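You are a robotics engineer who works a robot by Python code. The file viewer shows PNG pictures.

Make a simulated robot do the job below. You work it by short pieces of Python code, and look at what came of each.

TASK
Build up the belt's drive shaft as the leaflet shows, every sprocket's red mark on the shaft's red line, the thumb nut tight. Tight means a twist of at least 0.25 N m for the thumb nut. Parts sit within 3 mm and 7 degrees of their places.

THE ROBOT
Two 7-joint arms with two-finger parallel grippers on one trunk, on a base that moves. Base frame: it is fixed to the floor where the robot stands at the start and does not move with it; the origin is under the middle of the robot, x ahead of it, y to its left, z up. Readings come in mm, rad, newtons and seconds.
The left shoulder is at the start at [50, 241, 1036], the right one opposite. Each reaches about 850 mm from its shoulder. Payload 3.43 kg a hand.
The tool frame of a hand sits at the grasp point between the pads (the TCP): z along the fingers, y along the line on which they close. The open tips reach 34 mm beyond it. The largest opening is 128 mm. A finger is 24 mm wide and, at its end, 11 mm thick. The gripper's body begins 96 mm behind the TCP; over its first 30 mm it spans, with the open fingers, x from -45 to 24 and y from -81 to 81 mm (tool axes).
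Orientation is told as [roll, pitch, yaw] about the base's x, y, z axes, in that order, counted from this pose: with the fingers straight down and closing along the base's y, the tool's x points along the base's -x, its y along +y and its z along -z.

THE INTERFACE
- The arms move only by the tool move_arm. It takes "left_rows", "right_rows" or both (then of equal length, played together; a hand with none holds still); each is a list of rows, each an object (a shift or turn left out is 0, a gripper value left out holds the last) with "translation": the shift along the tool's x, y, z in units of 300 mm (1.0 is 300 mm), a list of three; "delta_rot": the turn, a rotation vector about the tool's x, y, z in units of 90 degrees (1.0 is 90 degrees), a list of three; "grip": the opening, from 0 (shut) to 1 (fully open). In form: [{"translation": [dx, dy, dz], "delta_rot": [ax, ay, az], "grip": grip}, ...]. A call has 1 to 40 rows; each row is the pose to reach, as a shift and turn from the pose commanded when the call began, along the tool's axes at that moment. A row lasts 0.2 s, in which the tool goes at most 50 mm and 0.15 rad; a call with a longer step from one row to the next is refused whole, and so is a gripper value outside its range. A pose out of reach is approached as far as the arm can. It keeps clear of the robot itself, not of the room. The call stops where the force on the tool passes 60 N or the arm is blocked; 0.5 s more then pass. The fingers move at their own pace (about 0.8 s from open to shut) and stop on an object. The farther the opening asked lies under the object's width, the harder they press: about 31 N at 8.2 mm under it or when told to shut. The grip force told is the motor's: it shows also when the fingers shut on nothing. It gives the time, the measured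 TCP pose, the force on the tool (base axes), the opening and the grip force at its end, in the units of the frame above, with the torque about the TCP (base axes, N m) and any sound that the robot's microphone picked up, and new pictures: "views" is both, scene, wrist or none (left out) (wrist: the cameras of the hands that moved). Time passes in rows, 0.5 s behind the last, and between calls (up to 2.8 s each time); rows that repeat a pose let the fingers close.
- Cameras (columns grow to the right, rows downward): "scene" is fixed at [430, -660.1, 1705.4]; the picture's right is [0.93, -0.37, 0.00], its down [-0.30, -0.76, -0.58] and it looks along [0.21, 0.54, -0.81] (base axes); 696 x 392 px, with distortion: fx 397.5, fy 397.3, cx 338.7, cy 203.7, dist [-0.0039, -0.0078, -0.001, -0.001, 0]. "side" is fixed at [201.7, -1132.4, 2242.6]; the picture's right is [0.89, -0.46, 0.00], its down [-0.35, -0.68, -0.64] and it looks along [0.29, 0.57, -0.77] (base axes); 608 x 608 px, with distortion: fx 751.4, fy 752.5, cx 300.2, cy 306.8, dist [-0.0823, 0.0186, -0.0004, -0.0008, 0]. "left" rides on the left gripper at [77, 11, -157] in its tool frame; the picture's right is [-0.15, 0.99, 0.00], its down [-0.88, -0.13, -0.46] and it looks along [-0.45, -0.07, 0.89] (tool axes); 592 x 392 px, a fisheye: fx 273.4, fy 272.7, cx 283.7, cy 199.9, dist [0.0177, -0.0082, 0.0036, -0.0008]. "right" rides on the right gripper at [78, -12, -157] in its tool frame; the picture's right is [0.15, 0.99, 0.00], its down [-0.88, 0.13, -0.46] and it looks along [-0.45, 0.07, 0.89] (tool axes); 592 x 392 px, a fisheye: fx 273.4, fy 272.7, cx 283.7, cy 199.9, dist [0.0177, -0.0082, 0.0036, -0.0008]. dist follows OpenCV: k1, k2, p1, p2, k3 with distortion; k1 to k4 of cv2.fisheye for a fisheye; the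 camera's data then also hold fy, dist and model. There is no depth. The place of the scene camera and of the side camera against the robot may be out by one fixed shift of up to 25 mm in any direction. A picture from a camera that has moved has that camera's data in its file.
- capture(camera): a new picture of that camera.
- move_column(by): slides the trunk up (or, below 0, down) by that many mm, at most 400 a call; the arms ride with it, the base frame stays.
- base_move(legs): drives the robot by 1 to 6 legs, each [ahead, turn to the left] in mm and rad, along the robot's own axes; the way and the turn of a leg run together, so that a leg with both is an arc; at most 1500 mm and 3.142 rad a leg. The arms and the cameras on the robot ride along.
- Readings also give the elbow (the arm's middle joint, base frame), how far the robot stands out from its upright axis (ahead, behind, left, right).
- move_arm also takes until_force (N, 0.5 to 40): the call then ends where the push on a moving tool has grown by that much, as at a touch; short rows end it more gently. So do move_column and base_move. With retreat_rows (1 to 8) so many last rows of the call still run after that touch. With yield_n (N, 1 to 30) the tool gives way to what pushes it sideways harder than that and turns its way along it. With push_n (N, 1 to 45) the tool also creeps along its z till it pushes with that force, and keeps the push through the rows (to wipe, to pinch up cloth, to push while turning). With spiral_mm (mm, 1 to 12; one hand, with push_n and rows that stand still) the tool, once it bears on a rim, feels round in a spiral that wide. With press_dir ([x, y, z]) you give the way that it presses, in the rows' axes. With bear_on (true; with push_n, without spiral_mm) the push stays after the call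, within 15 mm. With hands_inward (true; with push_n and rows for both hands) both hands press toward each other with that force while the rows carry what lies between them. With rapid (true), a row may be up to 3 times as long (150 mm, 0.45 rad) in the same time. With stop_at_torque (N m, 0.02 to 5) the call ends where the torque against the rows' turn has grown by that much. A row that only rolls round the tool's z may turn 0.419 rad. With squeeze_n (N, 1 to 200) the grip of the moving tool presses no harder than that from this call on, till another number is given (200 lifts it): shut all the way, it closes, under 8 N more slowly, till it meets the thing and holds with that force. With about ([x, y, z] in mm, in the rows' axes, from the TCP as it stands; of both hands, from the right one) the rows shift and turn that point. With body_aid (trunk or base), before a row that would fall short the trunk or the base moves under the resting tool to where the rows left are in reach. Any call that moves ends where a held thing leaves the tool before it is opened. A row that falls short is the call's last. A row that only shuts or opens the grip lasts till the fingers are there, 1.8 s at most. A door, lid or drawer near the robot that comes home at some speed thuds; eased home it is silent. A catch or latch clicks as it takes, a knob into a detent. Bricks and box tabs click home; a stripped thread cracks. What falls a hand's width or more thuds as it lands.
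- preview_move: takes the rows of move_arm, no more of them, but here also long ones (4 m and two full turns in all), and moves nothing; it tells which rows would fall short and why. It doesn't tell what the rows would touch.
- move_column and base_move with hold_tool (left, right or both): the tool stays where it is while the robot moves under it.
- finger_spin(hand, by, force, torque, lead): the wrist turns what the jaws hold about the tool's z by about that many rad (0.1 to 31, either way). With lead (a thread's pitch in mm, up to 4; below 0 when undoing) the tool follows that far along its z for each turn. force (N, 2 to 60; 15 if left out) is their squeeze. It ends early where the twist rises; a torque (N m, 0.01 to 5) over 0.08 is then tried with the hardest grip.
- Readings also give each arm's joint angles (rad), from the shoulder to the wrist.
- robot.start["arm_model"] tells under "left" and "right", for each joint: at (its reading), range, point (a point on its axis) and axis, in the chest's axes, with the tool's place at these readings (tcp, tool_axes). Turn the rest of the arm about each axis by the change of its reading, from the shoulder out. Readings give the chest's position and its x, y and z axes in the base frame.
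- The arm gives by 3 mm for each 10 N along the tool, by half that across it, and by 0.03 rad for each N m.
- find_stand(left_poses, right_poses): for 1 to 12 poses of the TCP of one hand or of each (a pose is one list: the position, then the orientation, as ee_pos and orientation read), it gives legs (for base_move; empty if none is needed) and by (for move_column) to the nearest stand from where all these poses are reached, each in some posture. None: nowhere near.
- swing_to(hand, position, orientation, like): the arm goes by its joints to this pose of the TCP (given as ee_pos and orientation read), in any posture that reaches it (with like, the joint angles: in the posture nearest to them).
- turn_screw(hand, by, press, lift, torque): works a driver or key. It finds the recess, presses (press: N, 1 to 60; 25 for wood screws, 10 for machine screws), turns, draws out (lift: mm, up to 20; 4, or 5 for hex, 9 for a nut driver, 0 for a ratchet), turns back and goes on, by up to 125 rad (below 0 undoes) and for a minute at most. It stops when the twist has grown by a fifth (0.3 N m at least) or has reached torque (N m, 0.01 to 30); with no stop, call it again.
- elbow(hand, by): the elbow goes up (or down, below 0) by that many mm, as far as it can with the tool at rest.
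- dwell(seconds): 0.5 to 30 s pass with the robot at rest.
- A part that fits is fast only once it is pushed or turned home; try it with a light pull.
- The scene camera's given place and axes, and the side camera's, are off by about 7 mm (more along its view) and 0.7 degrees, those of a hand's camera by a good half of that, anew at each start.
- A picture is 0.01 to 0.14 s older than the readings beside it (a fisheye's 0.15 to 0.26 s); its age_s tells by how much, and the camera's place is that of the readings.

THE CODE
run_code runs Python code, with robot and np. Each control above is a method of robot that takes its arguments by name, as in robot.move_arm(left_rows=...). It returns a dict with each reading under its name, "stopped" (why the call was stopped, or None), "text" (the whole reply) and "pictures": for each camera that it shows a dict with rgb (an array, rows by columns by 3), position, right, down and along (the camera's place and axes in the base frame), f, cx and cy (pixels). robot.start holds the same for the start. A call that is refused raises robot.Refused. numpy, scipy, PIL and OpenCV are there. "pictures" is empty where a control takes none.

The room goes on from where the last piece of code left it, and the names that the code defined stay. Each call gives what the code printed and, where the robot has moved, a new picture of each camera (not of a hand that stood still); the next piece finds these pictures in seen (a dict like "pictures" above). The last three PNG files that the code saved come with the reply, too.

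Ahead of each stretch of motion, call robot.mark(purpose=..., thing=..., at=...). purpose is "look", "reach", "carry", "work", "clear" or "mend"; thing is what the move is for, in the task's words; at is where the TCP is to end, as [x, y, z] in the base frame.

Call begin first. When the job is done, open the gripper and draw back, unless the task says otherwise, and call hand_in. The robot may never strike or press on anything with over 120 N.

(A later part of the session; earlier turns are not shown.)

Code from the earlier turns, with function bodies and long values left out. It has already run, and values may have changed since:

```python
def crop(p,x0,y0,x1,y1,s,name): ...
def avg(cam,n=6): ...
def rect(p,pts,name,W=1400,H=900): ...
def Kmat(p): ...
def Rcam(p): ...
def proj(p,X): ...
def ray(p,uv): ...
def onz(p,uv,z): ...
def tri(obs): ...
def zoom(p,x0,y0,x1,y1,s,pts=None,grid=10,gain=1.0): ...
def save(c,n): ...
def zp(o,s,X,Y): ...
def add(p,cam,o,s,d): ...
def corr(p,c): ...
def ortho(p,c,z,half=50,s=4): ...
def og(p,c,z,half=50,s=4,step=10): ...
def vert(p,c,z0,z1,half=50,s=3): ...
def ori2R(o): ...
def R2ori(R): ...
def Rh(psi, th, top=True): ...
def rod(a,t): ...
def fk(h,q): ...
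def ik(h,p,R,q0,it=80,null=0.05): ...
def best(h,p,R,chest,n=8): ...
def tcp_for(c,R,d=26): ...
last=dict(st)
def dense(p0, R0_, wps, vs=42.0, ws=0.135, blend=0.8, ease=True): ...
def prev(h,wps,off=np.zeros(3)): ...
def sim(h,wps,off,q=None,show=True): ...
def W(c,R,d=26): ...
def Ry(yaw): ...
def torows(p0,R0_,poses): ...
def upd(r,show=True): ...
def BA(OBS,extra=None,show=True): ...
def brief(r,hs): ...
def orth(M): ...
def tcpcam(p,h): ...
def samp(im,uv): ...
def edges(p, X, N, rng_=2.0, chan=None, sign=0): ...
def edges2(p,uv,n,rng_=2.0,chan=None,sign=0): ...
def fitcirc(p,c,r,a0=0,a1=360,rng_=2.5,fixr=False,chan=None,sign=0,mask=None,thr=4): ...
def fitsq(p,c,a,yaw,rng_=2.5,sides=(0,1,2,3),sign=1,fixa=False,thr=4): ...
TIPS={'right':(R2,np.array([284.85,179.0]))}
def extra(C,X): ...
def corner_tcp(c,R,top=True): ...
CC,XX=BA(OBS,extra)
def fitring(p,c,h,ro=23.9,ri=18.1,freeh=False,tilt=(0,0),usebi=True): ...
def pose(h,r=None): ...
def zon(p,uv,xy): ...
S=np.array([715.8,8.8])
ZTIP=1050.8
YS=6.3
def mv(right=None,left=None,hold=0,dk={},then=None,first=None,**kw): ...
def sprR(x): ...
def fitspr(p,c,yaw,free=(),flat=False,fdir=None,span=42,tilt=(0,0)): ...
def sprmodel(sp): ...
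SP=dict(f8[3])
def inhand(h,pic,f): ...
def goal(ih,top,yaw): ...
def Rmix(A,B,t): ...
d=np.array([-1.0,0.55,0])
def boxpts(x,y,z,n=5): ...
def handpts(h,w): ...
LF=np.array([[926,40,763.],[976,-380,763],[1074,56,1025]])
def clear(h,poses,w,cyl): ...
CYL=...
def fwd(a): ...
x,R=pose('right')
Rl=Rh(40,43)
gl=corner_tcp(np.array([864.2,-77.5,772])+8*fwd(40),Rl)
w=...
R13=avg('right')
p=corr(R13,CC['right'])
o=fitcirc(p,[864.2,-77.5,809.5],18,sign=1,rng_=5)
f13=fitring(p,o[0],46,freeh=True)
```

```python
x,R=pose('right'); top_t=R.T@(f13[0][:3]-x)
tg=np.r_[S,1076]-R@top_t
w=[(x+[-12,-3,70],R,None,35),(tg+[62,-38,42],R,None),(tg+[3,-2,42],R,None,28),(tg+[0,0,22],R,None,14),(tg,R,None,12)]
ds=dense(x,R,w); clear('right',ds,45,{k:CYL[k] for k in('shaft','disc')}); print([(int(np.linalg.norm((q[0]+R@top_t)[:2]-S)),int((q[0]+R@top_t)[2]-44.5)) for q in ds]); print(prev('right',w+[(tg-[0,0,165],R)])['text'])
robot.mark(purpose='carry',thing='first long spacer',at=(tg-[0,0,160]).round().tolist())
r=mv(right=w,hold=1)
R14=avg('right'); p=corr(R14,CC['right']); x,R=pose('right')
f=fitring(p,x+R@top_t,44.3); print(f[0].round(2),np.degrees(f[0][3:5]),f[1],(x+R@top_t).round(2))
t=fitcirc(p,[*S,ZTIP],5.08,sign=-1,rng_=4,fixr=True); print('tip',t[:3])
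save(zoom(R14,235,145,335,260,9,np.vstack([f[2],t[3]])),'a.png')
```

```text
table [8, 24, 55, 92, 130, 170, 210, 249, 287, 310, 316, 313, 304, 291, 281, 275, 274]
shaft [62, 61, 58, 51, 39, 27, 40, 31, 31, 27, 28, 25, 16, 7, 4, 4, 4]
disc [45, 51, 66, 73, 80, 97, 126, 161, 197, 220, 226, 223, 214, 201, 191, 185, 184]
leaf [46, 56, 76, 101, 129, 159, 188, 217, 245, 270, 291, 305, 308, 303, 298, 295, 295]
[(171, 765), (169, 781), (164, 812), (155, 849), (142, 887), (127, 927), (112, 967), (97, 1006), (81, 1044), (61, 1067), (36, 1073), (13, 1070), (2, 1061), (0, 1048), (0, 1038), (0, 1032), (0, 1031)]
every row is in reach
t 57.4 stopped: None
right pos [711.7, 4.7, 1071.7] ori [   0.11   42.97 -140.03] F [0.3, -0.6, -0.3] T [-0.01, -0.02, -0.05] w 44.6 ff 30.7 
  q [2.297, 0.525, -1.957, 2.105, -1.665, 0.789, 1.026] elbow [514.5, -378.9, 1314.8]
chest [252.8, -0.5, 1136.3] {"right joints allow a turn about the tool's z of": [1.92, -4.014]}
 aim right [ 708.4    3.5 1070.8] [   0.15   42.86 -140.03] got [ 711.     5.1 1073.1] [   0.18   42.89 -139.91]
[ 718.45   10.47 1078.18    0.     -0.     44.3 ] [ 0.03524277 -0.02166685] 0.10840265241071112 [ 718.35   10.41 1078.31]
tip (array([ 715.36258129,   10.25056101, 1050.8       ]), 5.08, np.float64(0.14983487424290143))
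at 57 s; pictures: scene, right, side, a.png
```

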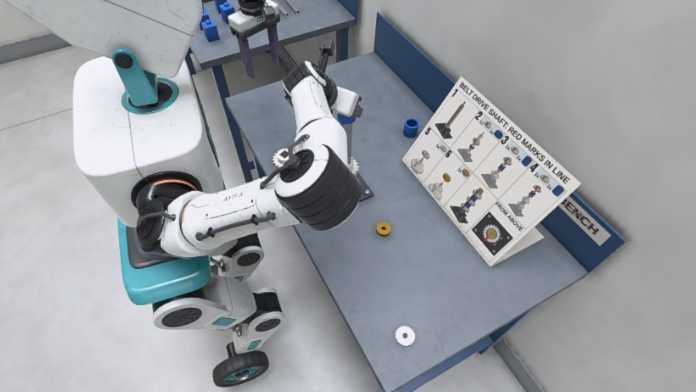

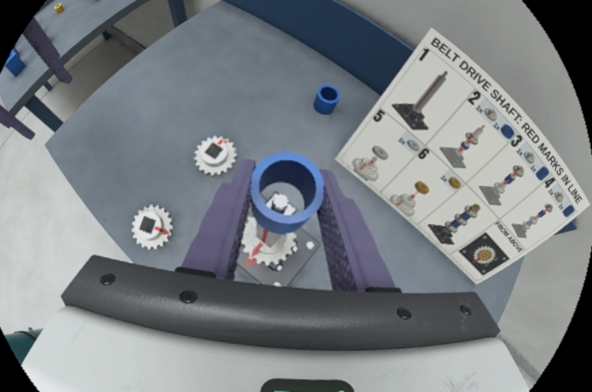

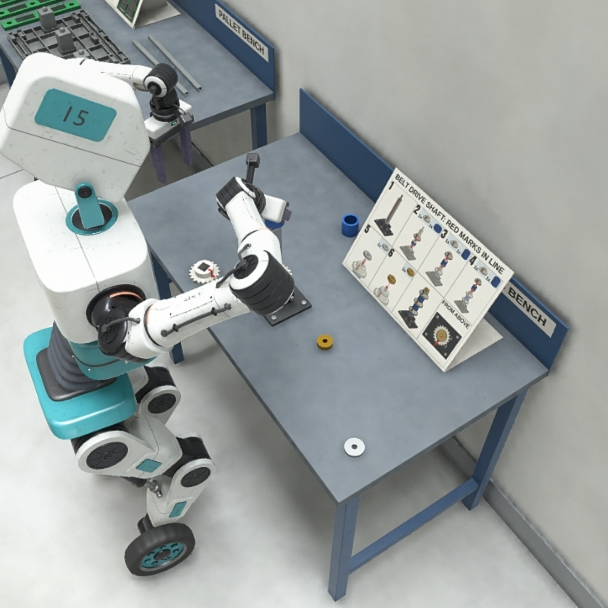

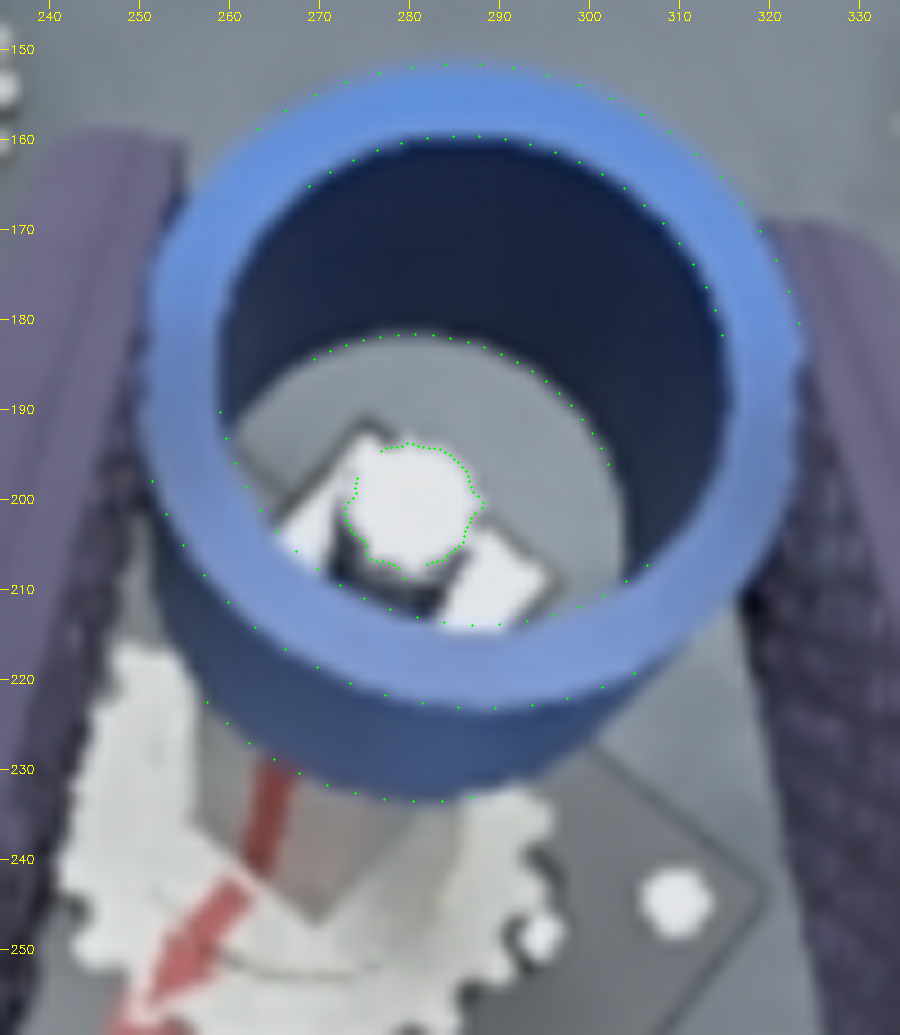

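```python
x,R=pose('right'); d=np.array([-2.8,-0.1,0]); e0=np.array(last['right_ee_pos'])
r=mv(right=[(x+d+[0,0,-4],R,None,5),(x+d+[0,0,-168],R,None,5)],dk=dict(blend=0),until_force=6)
R15=avg('right'); print(pose('right')[0]-x,last['right_ee_pos']-e0)
```

```text
t 64.9 stopped: stopped in row 34 (right hand): the force on the tool changed by as much as was asked; the commanded pose now lies on the row's line, as far along as the tool got
right pos [709.2, 4.5, 910.6] ori [   0.11   42.97 -140.15] F [-0.1, -0.4, -0.4] T [0.03, -0.02, -0.04] w 44.6 ff 31.0 
  q [1.897, 0.468, -2.103, 2.164, -2.391, 0.792, 1.445] elbow [575.8, -362.4, 1218.0]
chest [251.7, 0.9, 1138.2] {"right joints allow a turn about the tool's z of": [2.967, -5.236], 'stopped in row 34 (right hand)': "the force on the tool changed by as much as was asked; the commanded pose now lies on the row's line, as far along as the tool got"}
 aim right [708.2   5.  905.1] [   0.18   42.89 -139.91] got [706.8   4.6 911.3] [   0.26   42.77 -139.93]
[  -4.13028837   -0.50013091 -161.78933578] [  -2.5   -0.2 -161.1]
at 65 s; pictures: scene, right, side
```

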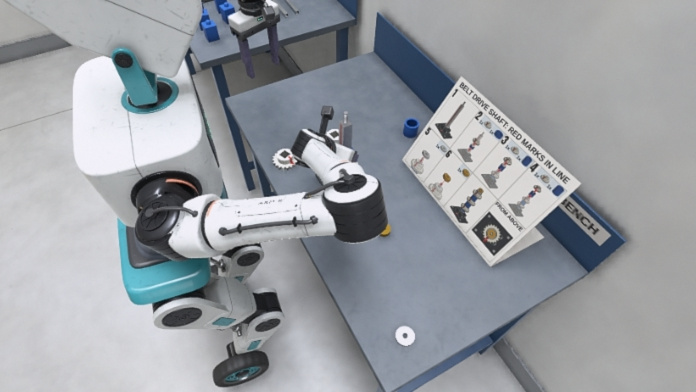

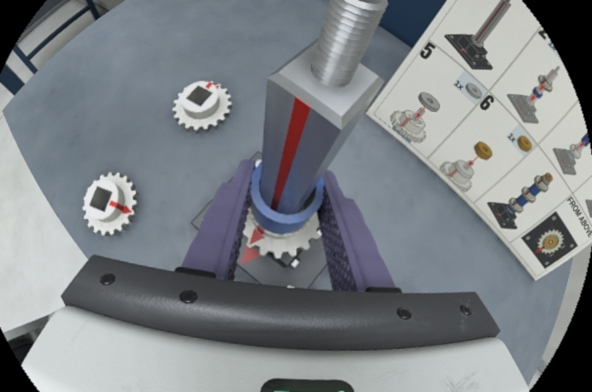

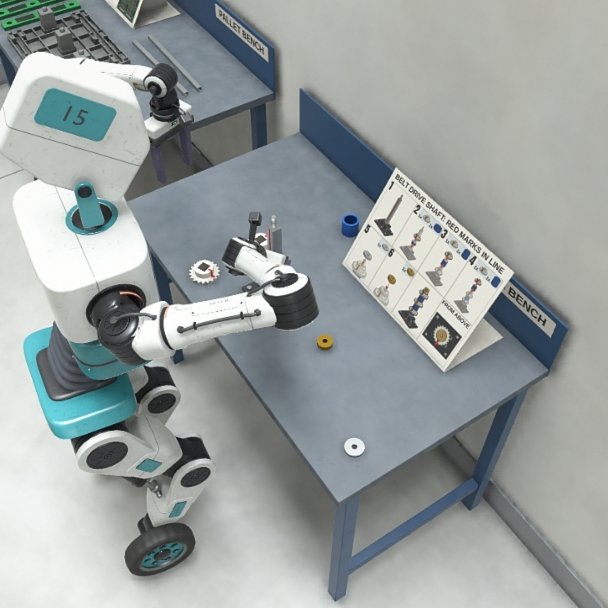

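```python
x,R=pose('right'); CYL['stack']=(*S,26,763,916); CYL.pop('l1')
Rw=Ry(-100)
w=[(x-72*fwd(40)+[0,0,20],R,74,24),((655,-200,930),Rmix(R,Rw,.35),72),((680,-460,850),Rw,72)]
clear('right',dense(x,R,w),74,CYL); print(prev('right',w)['text'])
RA=Ry(119); lw=[((583,185,900),RA,76),((583.1,168.2,860),RA,76,25)]
clear('left',dense(*pose('left'),lw),76,CYL); print(prev('left',lw+[((583,168,812),RA),((583,168,900),RA),((*S,1105),Ry(6)),((*S,960),Ry(6))])['text'])
```

```text
table [115, 118, 123, 129, 132, 132, 130, 128, 122, 111, 99, 88, 77, 66, 58, 53, 53]
shaft [17, 17, 18, 30, 45, 67, 99, 134, 173, 205, 229, 254, 281, 309, 334, 347, 349]
stack [8, 8, 9, 21, 36, 58, 90, 125, 164, 204, 245, 283, 300, 319, 338, 348, 350]
disc [25, 28, 33, 44, 57, 71, 92, 121, 155, 192, 231, 271, 313, 333, 347, 355, 357]
every row is in reach
A [210, 195, 167, 135, 107, 83, 59, 41, 32, 31]
every row is in reach
at 65 s; pictures: scene, side
```

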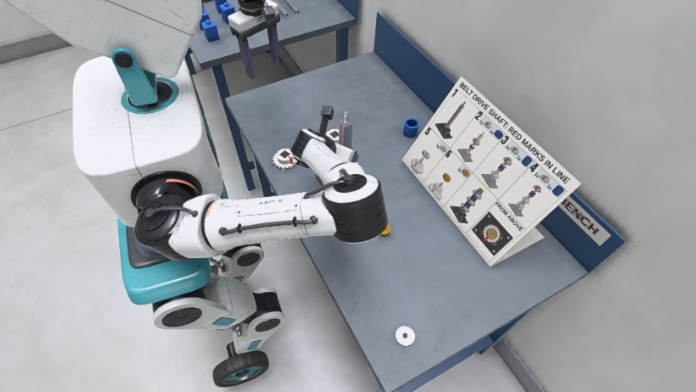

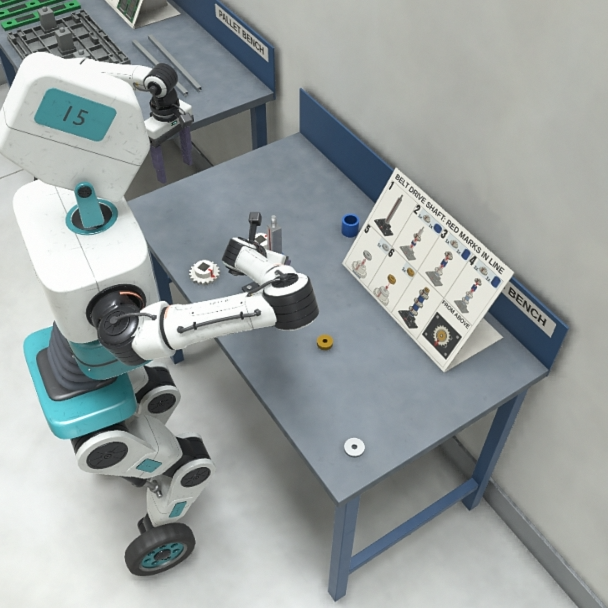

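```python
robot.mark(purpose='clear',thing='first long spacer',at=w[0][0].round().tolist())
r=mv(right=[],first={'right':74})
robot.mark(purpose='reach',thing='second sprocket',at=[583,168,812])
lw=[((583,185,900),RA,76,18),((583.1,168.2,855),RA,76,16)]
r=mv(right=w,left=lw,hold=1)
R16=avg('right'); L3=avg('left'); SC2=avg('scene',3); SD2=avg('side',3)
p=corr(L3,CC['left']); f=fitspr(p,[583.1,168.2,794.3],-61); print(f[0].round(2),f[1]); ff=fitspr(p,[583.1,168.2,794.3],-61,flat=True,free=('a','hd','r0','r1','w0')); print(ff[0].round(2),ff[1])
save(zoom(L3,215,90,345,220,7,f[2]),'a.png'); save(zoom(R16,215,90,355,220,7),'b.png')
```

```text
t 65.6 stopped: None
right pos [709.2, 4.4, 910.5] ori [   0.11   42.97 -140.15] F [-0.2, 0.1, 0.7] T [-0.03, 0.02, 0.0] w 73.7 ff 0.1 
  q [1.897, 0.468, -2.103, 2.166, -2.391, 0.792, 1.445] elbow [575.8, -362.4, 1218.0]
chest [251.7, 0.9, 1138.2] {'left_mean force': [-0.27, -0.2, -0.22], 'right_mean force': [0.16, -0.02, 0.15], "right joints allow a turn about the tool's z of": [2.967, -5.236]}
 aim right [706.8   4.6 911.3] [   0.26   42.77 -139.93] got [706.8   4.5 911.2] [   0.25   42.76 -139.94]
t 69.5 stopped: None
right pos [679.3, -458.9, 847.1] ori [  -0.11    0.29 -100.32] F [0.9, -0.4, 1.7] T [0.02, -0.01, -0.01] w 73.7 ff 0.2 
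  q [1.908, 1.302, -2.15, 1.665, -1.497, 1.309, -1.065] elbow [398.8, -537.1, 1158.2]
left pos [583.5, 168.8, 855.2] ori [  0.17  -0.29 118.89] F [-0.3, -0.5, -0.1] T [0.0, 0.01, -0.02] w 75.8 ff 0.1 
  q [1.991, 0.714, -2.204, 2.265, -1.534, 1.11, 0.377] elbow [528.6, 434.7, 1226.6]
chest [251.9, 0.0, 1136.9] {"left joints allow a turn about the tool's z of": [3.316, -2.618], "right joints allow a turn about the tool's z of": [4.014, -1.92]}
 aim right [ 680. -460.  850.] [   0.    0. -100.] got [ 680.4 -459.2  847.6] [  -0.05    0.25 -100.2 ]
 aim left [583.1 168.2 855. ] [  0.   0. 119.] got [584.7 168.  855.3] [  0.05  -0.23 118.85]
[584.44 167.74 794.47  -0.26   0.09 -60.72] 0.10178150780728505
[584.39 167.8  794.3   -0.     0.   -60.77  12.51  19.29  35.77  40.73   3.87] 0.09638071523678333
at 69 s; pictures: scene, right, left, side, a.png, b.png
```

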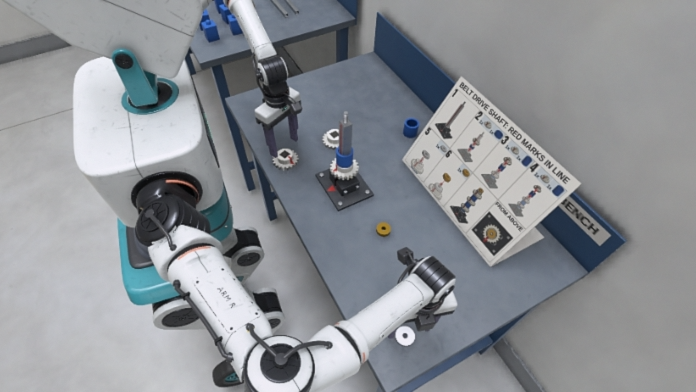

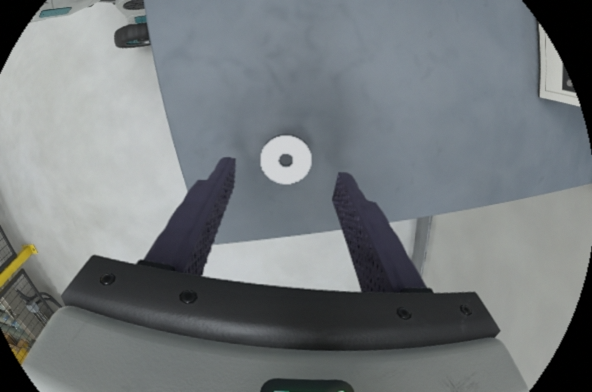

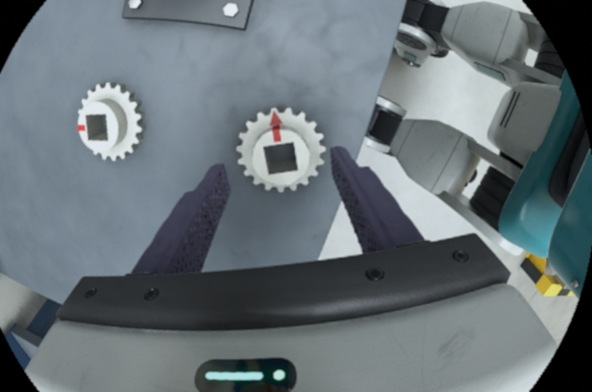

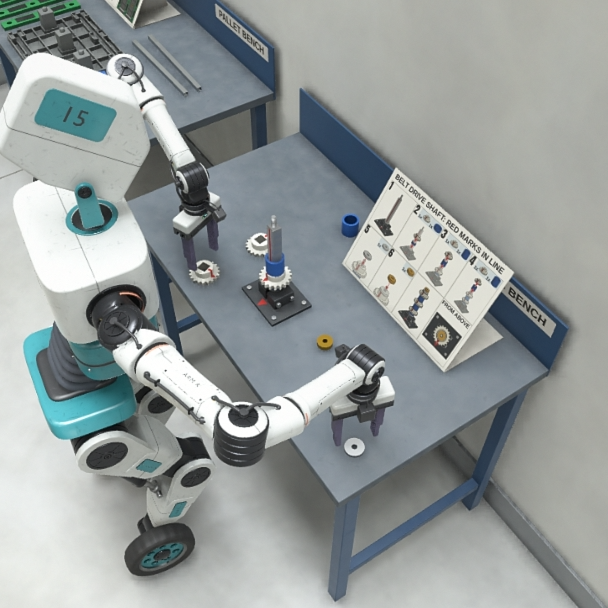

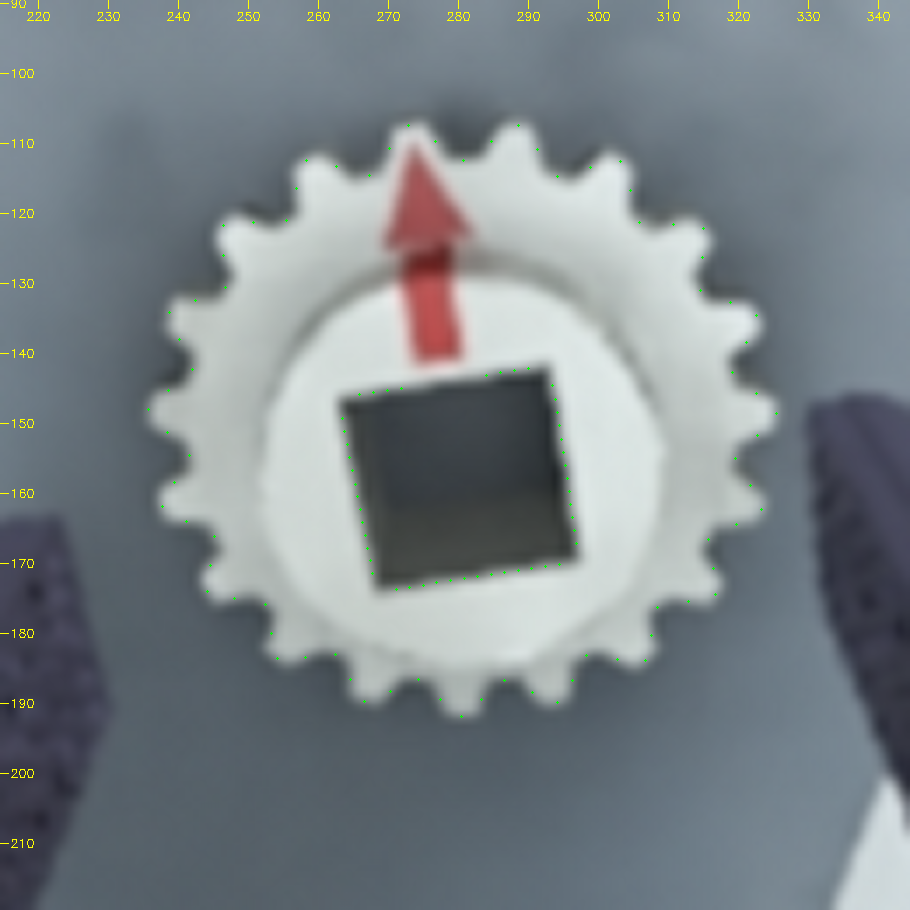

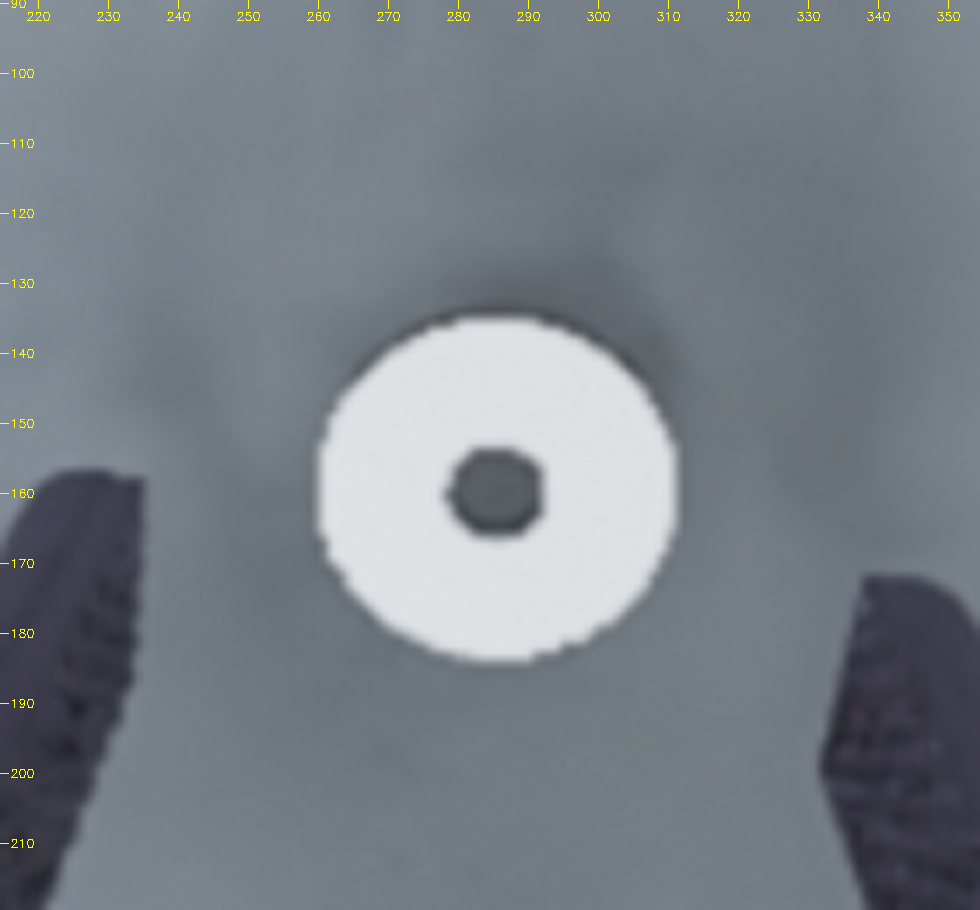

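```python
TO={}
for h,(pp,uv) in TIPS.items():
    x,R=tcpcam(pp,h); q=corr(pp,CC[h]); v=R.T@ray(q,uv)[0]; c=R.T@(q['position']-x); TO[h]=c+v*(34-c[2])/v[2]; print(h,TO[h].round(2))
RA=Ry(119.3); g=np.array([584.4,167.8,778.8])-RA@TO['left']
r=mv(left=[(g,RA,76,16)],hold=1,then={'left':0})
L4=avg('left'); p=corr(L4,CC['left']); fA=fitspr(p,[584.4,167.8,794.3],-61,fdir=119); print(fA[0].round(2),fA[1]); ih=inhand('left',L4,fA[0]); print(ih[0])
save(zoom(L4,215,110,345,240,7,fA[2]),'a.png')
```

```text
right [ 1.59  0.49 34.  ]
left [ 0.51 -0.3  34.  ]
t 72.0 stopped: None
left pos [583.3, 168.6, 811.8] ori [ -0.23   0.06 119.46] F [-0.3, 0.4, 0.1] T [0.02, 0.01, -0.01] w 48.7 ff 31.3 
  q [1.843, 0.71, -2.206, 2.241, -1.698, 1.087, 0.44] elbow [542.0, 432.3, 1189.1]
chest [251.9, -0.1, 1137.0] {'left_mean force': [-0.23, -0.32, -0.05], 'right_mean force': [0.08, 0.18, 0.01], "left joints allow a turn about the tool's z of": [3.316, -2.618]}
 aim left [583.9 168.1 812.8] [  0.    0.  119.3] got [581.9 168.3 813.4] [ -0.28   0.16 119.39]
[583.26 167.8  795.13  -0.32   0.09 -60.69] 0.09577963501630041
[ 1.04066446 -0.83940511 18.3216728 ]
at 72 s; pictures: scene, left, side, a.png
```

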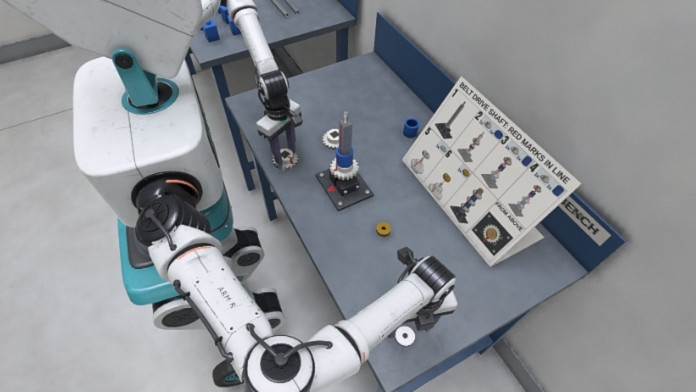

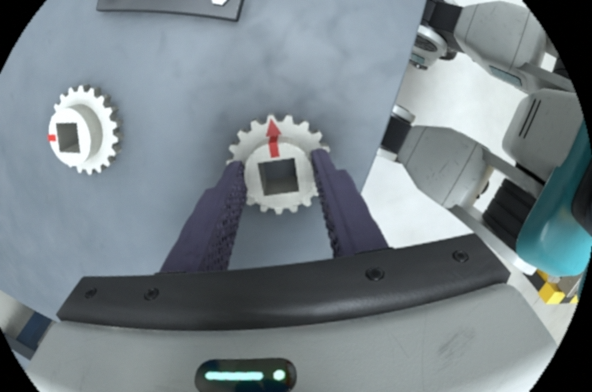

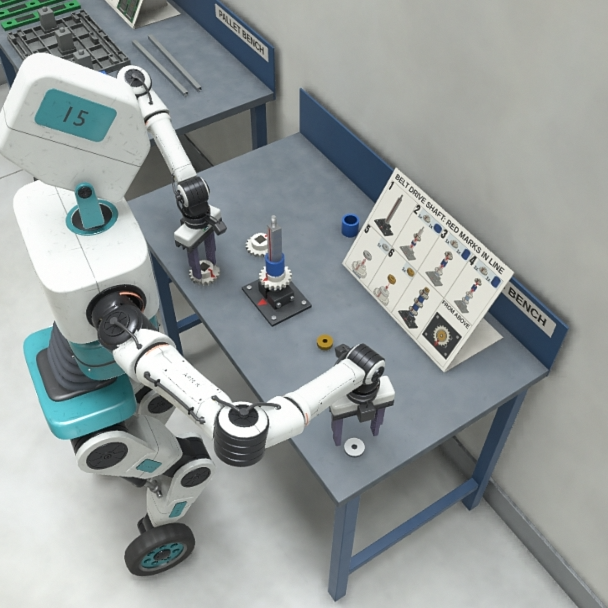

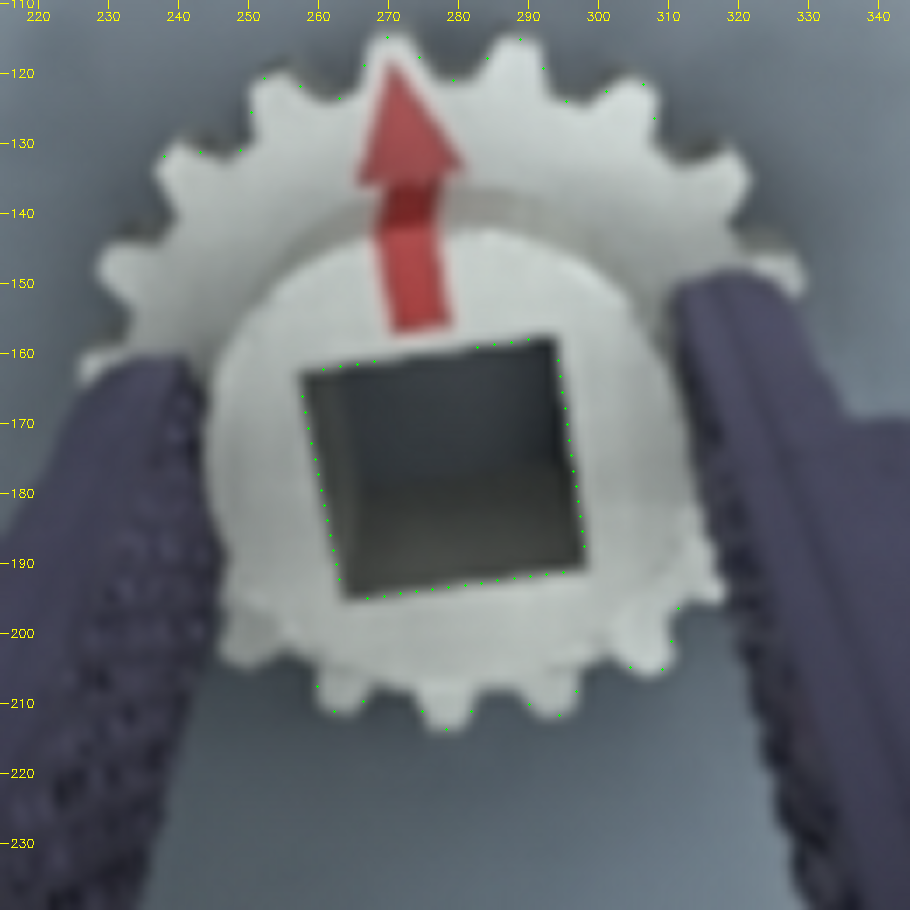

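```python
def bias(h):
    # half the gap between the two noisy position readings, for long moves
    return (pose(h)[0]-np.array(last[h+'_ee_pos']))*0.6
fa=fA[0].copy(); fa[3:5]*=.5; ih=inhand('left',L4,fa)
tg,Rp=goal(ih,[*S,ZTIP+31+6],180+YS); tg=tg+bias('left')
x,R=pose('left')
w=[(x+[3,-3,60],Rmix(R,Rp,.04),None,35),(tg+[-55,70,16],Rmix(R,Rp,.85),None),(tg+[-5,7,9],Rp,None,30),(tg,Rp,None,12)]
ds=dense(x,R,w); clear('left',ds,49,{k:CYL[k] for k in('shaft','disc')}); print([(int(np.linalg.norm((q[0])[:2]-S)),int(q[0][2]-49)) for q in ds]); print(prev('left',w+[(tg-[0,0,145],Rp)])['text'])
robot.mark(purpose='carry',thing='second sprocket',at=(tg-[0,0,141]).round().tolist())
r=mv(left=w,hold=1)
L5=avg('left'); p=corr(L5,CC['left']); x,R=pose('left')
f=fitspr(p,x+R@ih[0],186,fdir=6); print(f[0].round(2),f[1],(x+R@ih[0]).round(2))
save(zoom(L5,215,60,345,240,6,np.vstack([f[2],proj(p,[*S,ZTIP])])),'a.png')
```

```text
table [18, 33, 60, 87, 109, 129, 150, 170, 191, 212, 232, 252, 273, 294, 312, 321, 322, 318, 313, 310, 309]
shaft [92, 91, 90, 89, 90, 96, 91, 75, 67, 70, 67, 58, 58, 49, 44, 38, 34, 31, 26, 23, 23]
[(208, 767), (206, 781), (204, 808), (197, 835), (188, 857), (179, 878), (170, 898), (160, 918), (151, 939), (141, 960), (132, 980), (123, 1001), (113, 1021), (104, 1042), (92, 1060), (73, 1070), (47, 1070), (21, 1066), (6, 1061), (1, 1058), (0, 1058)]
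every row is in reach
t 76.5 stopped: None
left pos [718.7, 10.8, 1107.4] ori [-0.34  0.29  6.36] F [0.3, -0.7, -0.9] T [0.0, 0.01, 0.01] w 48.7 ff 31.1 
  q [2.049, 0.154, -1.599, 1.246, -1.127, 1.756, -1.902] elbow [576.9, 268.9, 1279.3]
chest [251.9, -0.1, 1137.2] {"left joints allow a turn about the tool's z of": [1.047, -5.411]}
 aim left [ 715.9    9.7 1107.1] [-0.4   0.05  6.38] got [ 718.1   10.8 1106.6] [-0.38  0.23  6.27]
[ 716.78    9.78 1089.19    0.17   -0.09  186.26] 0.10599578714125357 [ 717.09    9.69 1088.26]
at 77 s; pictures: scene, left, side, a.png
```

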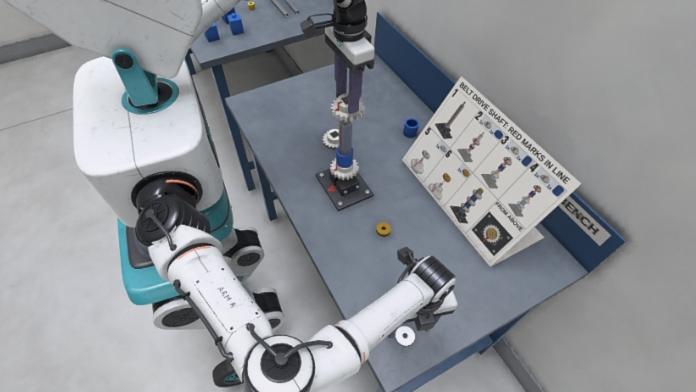

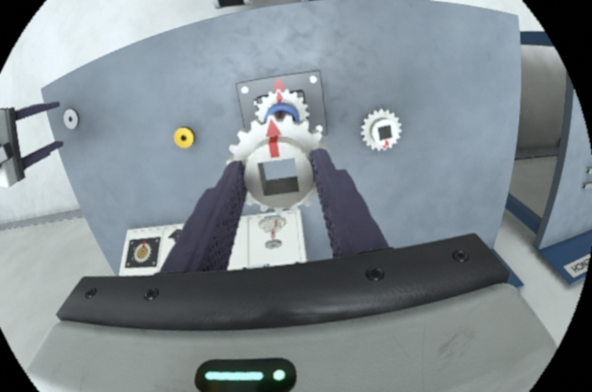

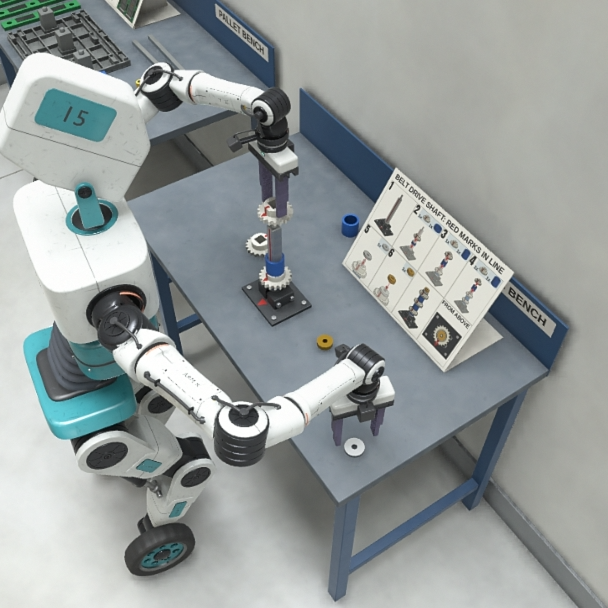

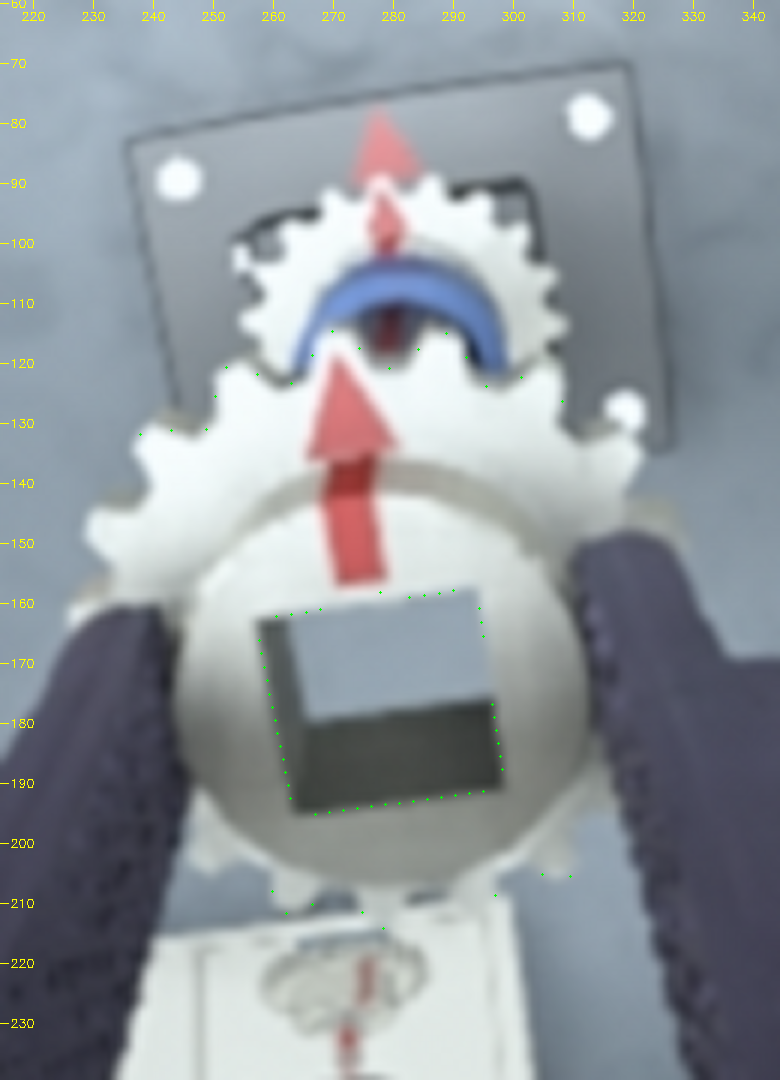

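```python
b1=onz(p,zp((215,60),6,179,178),779.3); b2=onz(p,zp((215,60),6,589,117),779.3); d=b2-b1; print(b1-XX['FR'],b2-XX['FL'],np.degrees(np.arctan2(-d[0],d[1])))
print('B',fitsq(p,[757.6,192.2,794.3],12.5,16,rng_=4)[:4])
print('spacer',fitcirc(p,[*S,916],18.1,np.r_[130:240:6],sign=1,fixr=True,rng_=4)[:3])
a=corr(avg('scene',4),CC['scene']); b=corr(avg('side',4),CC['side'])
P,N,K=sprmodel(SP); X=f[0][:3]+P@sprR(f[0]).T
save(np.hstack([zoom(a,320,80,380,150,12,np.vstack([proj(a,X),proj(a,[*S,ZTIP])])),zoom(b,245,185,305,255,12,np.vstack([proj(b,X),proj(b,[*S,ZTIP])]))]),'a.png')
save(zoom(L5,250,145,305,200,16),'b.png')
```

```text
[-3.3108992   2.30827326 -0.01382918] [-2.9417533   1.97632107  0.02479747] 6.118103393473715
B (array([754.62683491, 194.50787571, 794.3       ]), np.float64(11.989222713896835), np.float64(13.703520548321352), np.float64(0.19350223527335597))
spacer (array([713.20405896,  10.57868074, 916.        ]), 18.1, np.float64(0.1955467361177412))
at 77 s; pictures: a.png, b.png
```

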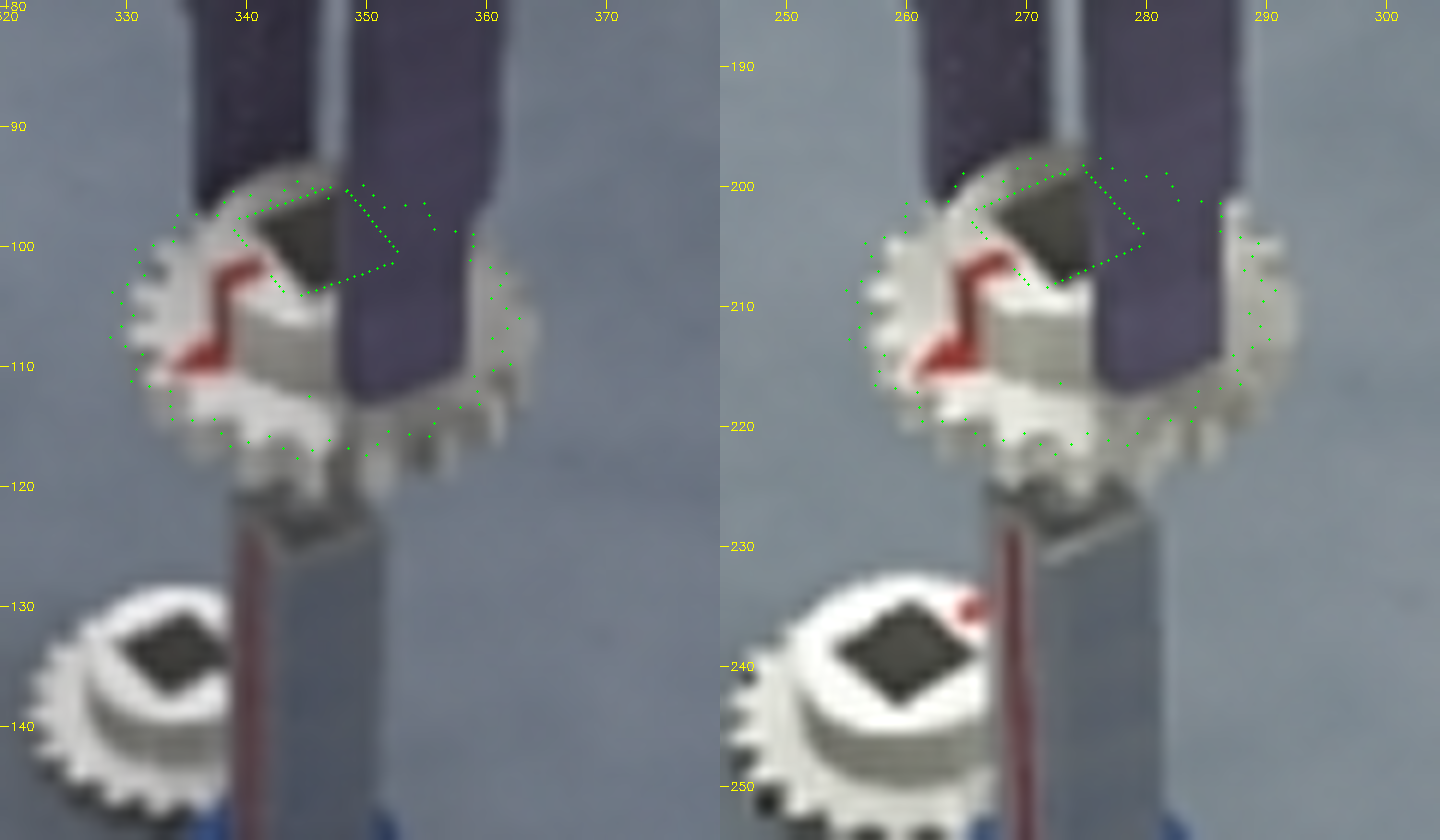

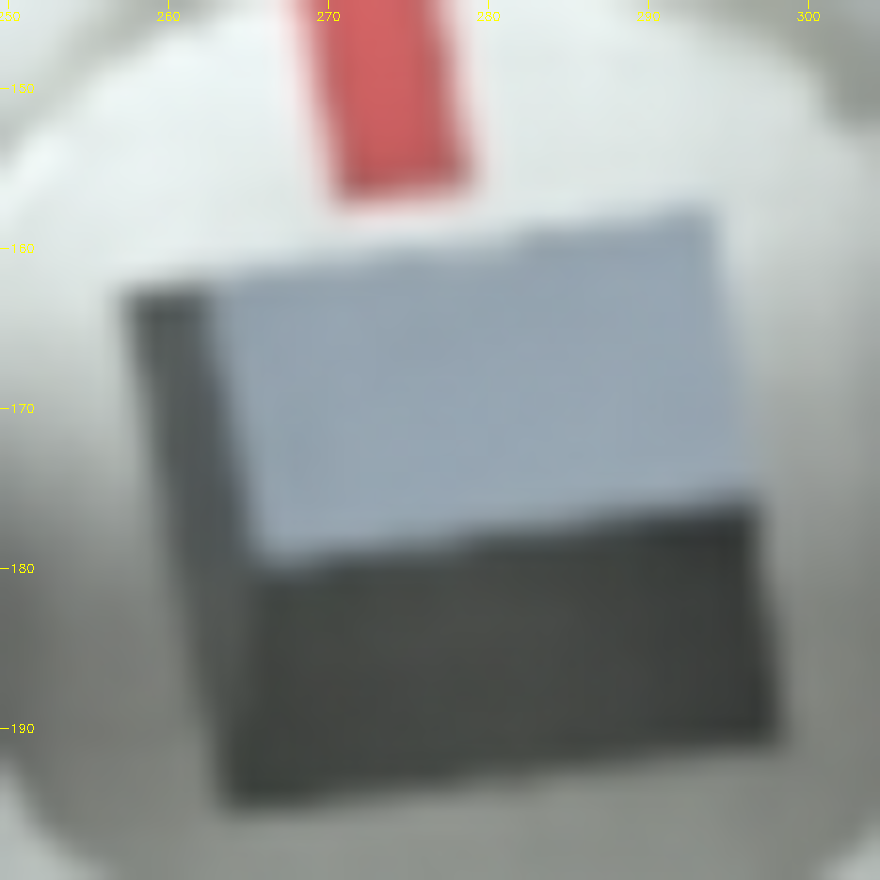

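```python
tg,Rp=goal(ih,[712.8,10.7,1056.5],180+YS)
r=mv(left=[(tg+[0,0,27],Rp,None,6),(tg,Rp,None,12)],hold=1)
L6=avg('left'); p=corr(L6,CC['left']); x,R=pose('left')
f=fitspr(p,x+R@ih[0],186,fdir=6); print(f[0].round(2),f[1],'by grip',(x+R@ih[0]).round(2))
t=fitcirc(p,[*f[0][:2],ZTIP],5.08,sign=0,rng_=2.5,fixr=True); print('tip',t[:3])
save(zoom(L6,235,130,325,220,10,np.vstack([f[2],t[3]])),'a.png')
```

```text
t 78.2 stopped: None
left pos [713.9, 11.7, 1075.0] ori [-0.34  0.29  6.36] F [0.6, 0.4, -0.7] T [-0.01, 0.01, 0.02] w 48.7 ff 30.7 
  q [2.002, 0.187, -1.616, 1.34, -1.157, 1.695, -1.859] elbow [583.2, 276.1, 1264.7]
chest [252.0, -0.1, 1137.2] {"left joints allow a turn about the tool's z of": [1.222, -5.411]}
 aim left [ 713.7   11.8 1074.8] [-0.4   0.05  6.38] got [ 714.4   12.  1075.3] [-0.34  0.45  6.37]
[ 713.35   10.87 1057.19    0.5     0.72  186.34] 0.10392459395996739 by grip [ 713.32   10.93 1056.96]
tip (array([ 713.25011185,    9.56878804, 1050.8       ]), 5.08, np.float64(0.11240361216865757))
at 78 s; pictures: scene, left, side, a.png
```

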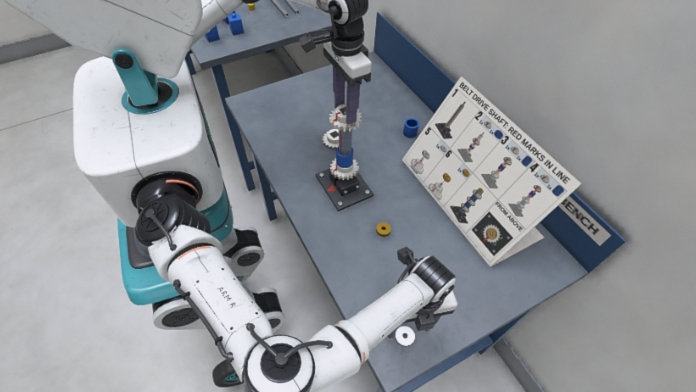

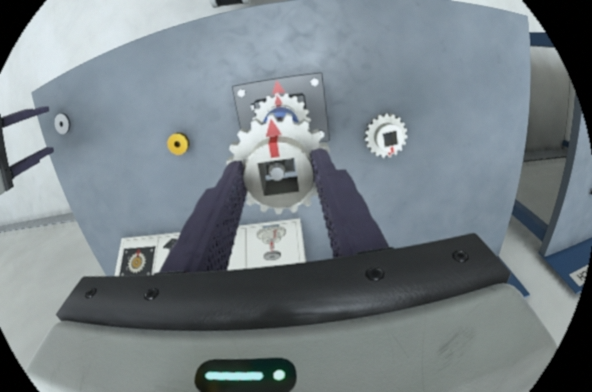

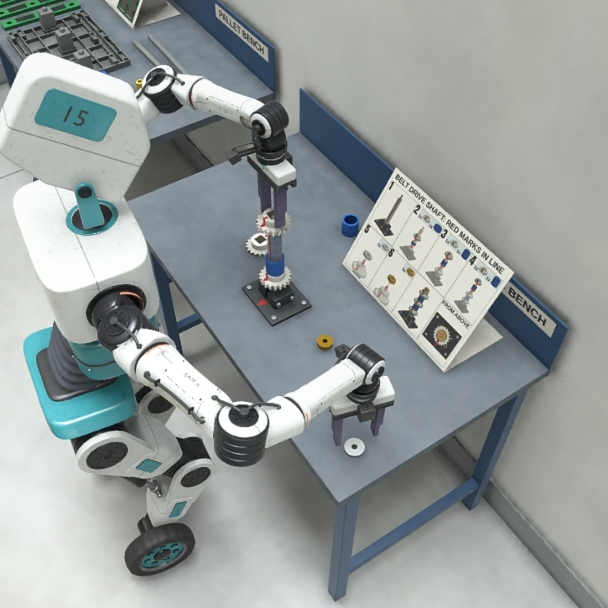

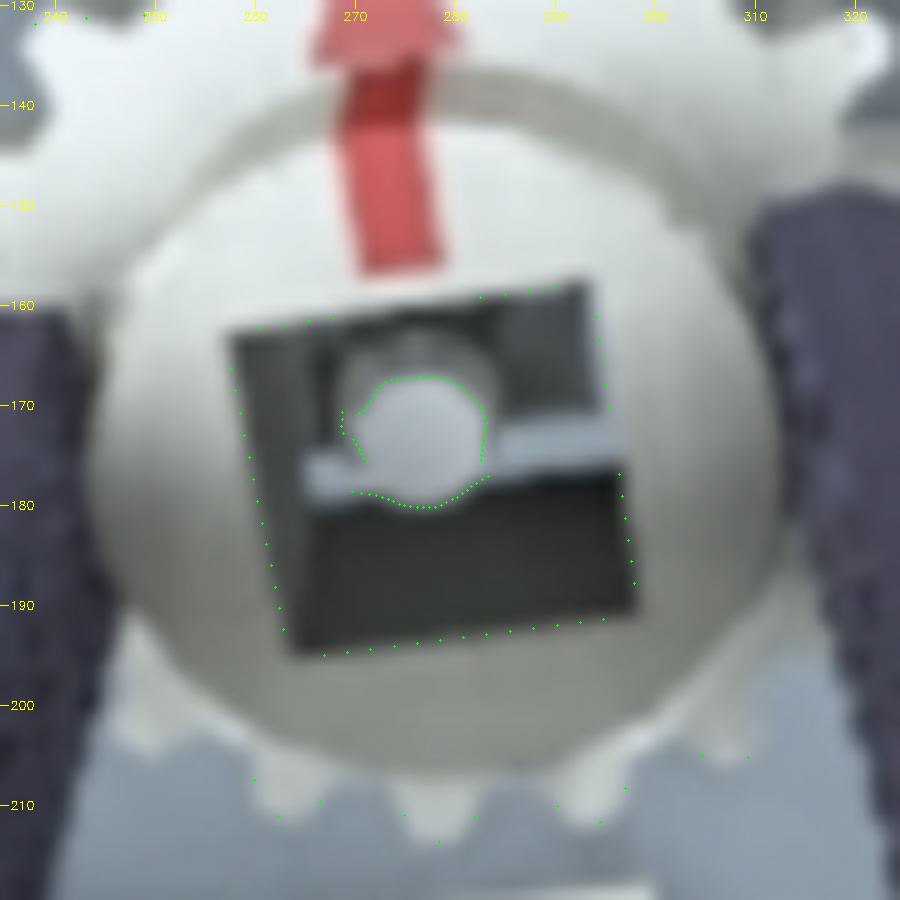

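```python
x,R=pose('left'); d=np.array([0,-1.3,0]); e0=np.array(last['left_ee_pos'])
r=mv(left=[(x+d+[0,0,-3],R,None,3.3),(x+d+[0,0,-15],R,None,3),(x+d+[0,0,-116],R,None,5)],dk=dict(blend=0),until_force=6)
L7=avg('left'); print(pose('left')[0]-x,last['left_ee_pos']-e0)
```

```text
t 83.9 stopped: stopped in row 25 (left hand): the force on the tool changed by as much as was asked; the commanded pose now lies on the row's line, as far along as the tool got
left pos [713.9, 11.0, 965.9] ori [-0.63 -0.06  6.42] F [0.2, 0.2, -0.2] T [0.04, 0.04, 0.01] w 48.7 ff 31.2 
  q [1.845, 0.22, -1.724, 1.491, -1.293, 1.494, -1.789] elbow [597.2, 289.6, 1217.0]
chest [253.2, 0.5, 1136.7] {"left joints allow a turn about the tool's z of": [1.222, -5.236], 'stopped in row 25 (left hand)': "the force on the tool changed by as much as was asked; the commanded pose now lies on the row's line, as far along as the tool got"}
 aim left [714.4  10.7 959.3] [-0.34  0.45  6.37] got [714.3  10.  966.7] [-0.56  0.03  6.42]
[  -0.10471953   -1.99427107 -108.59579735] [   0.    -0.7 -109.1]
at 84 s; pictures: scene, left, side
```

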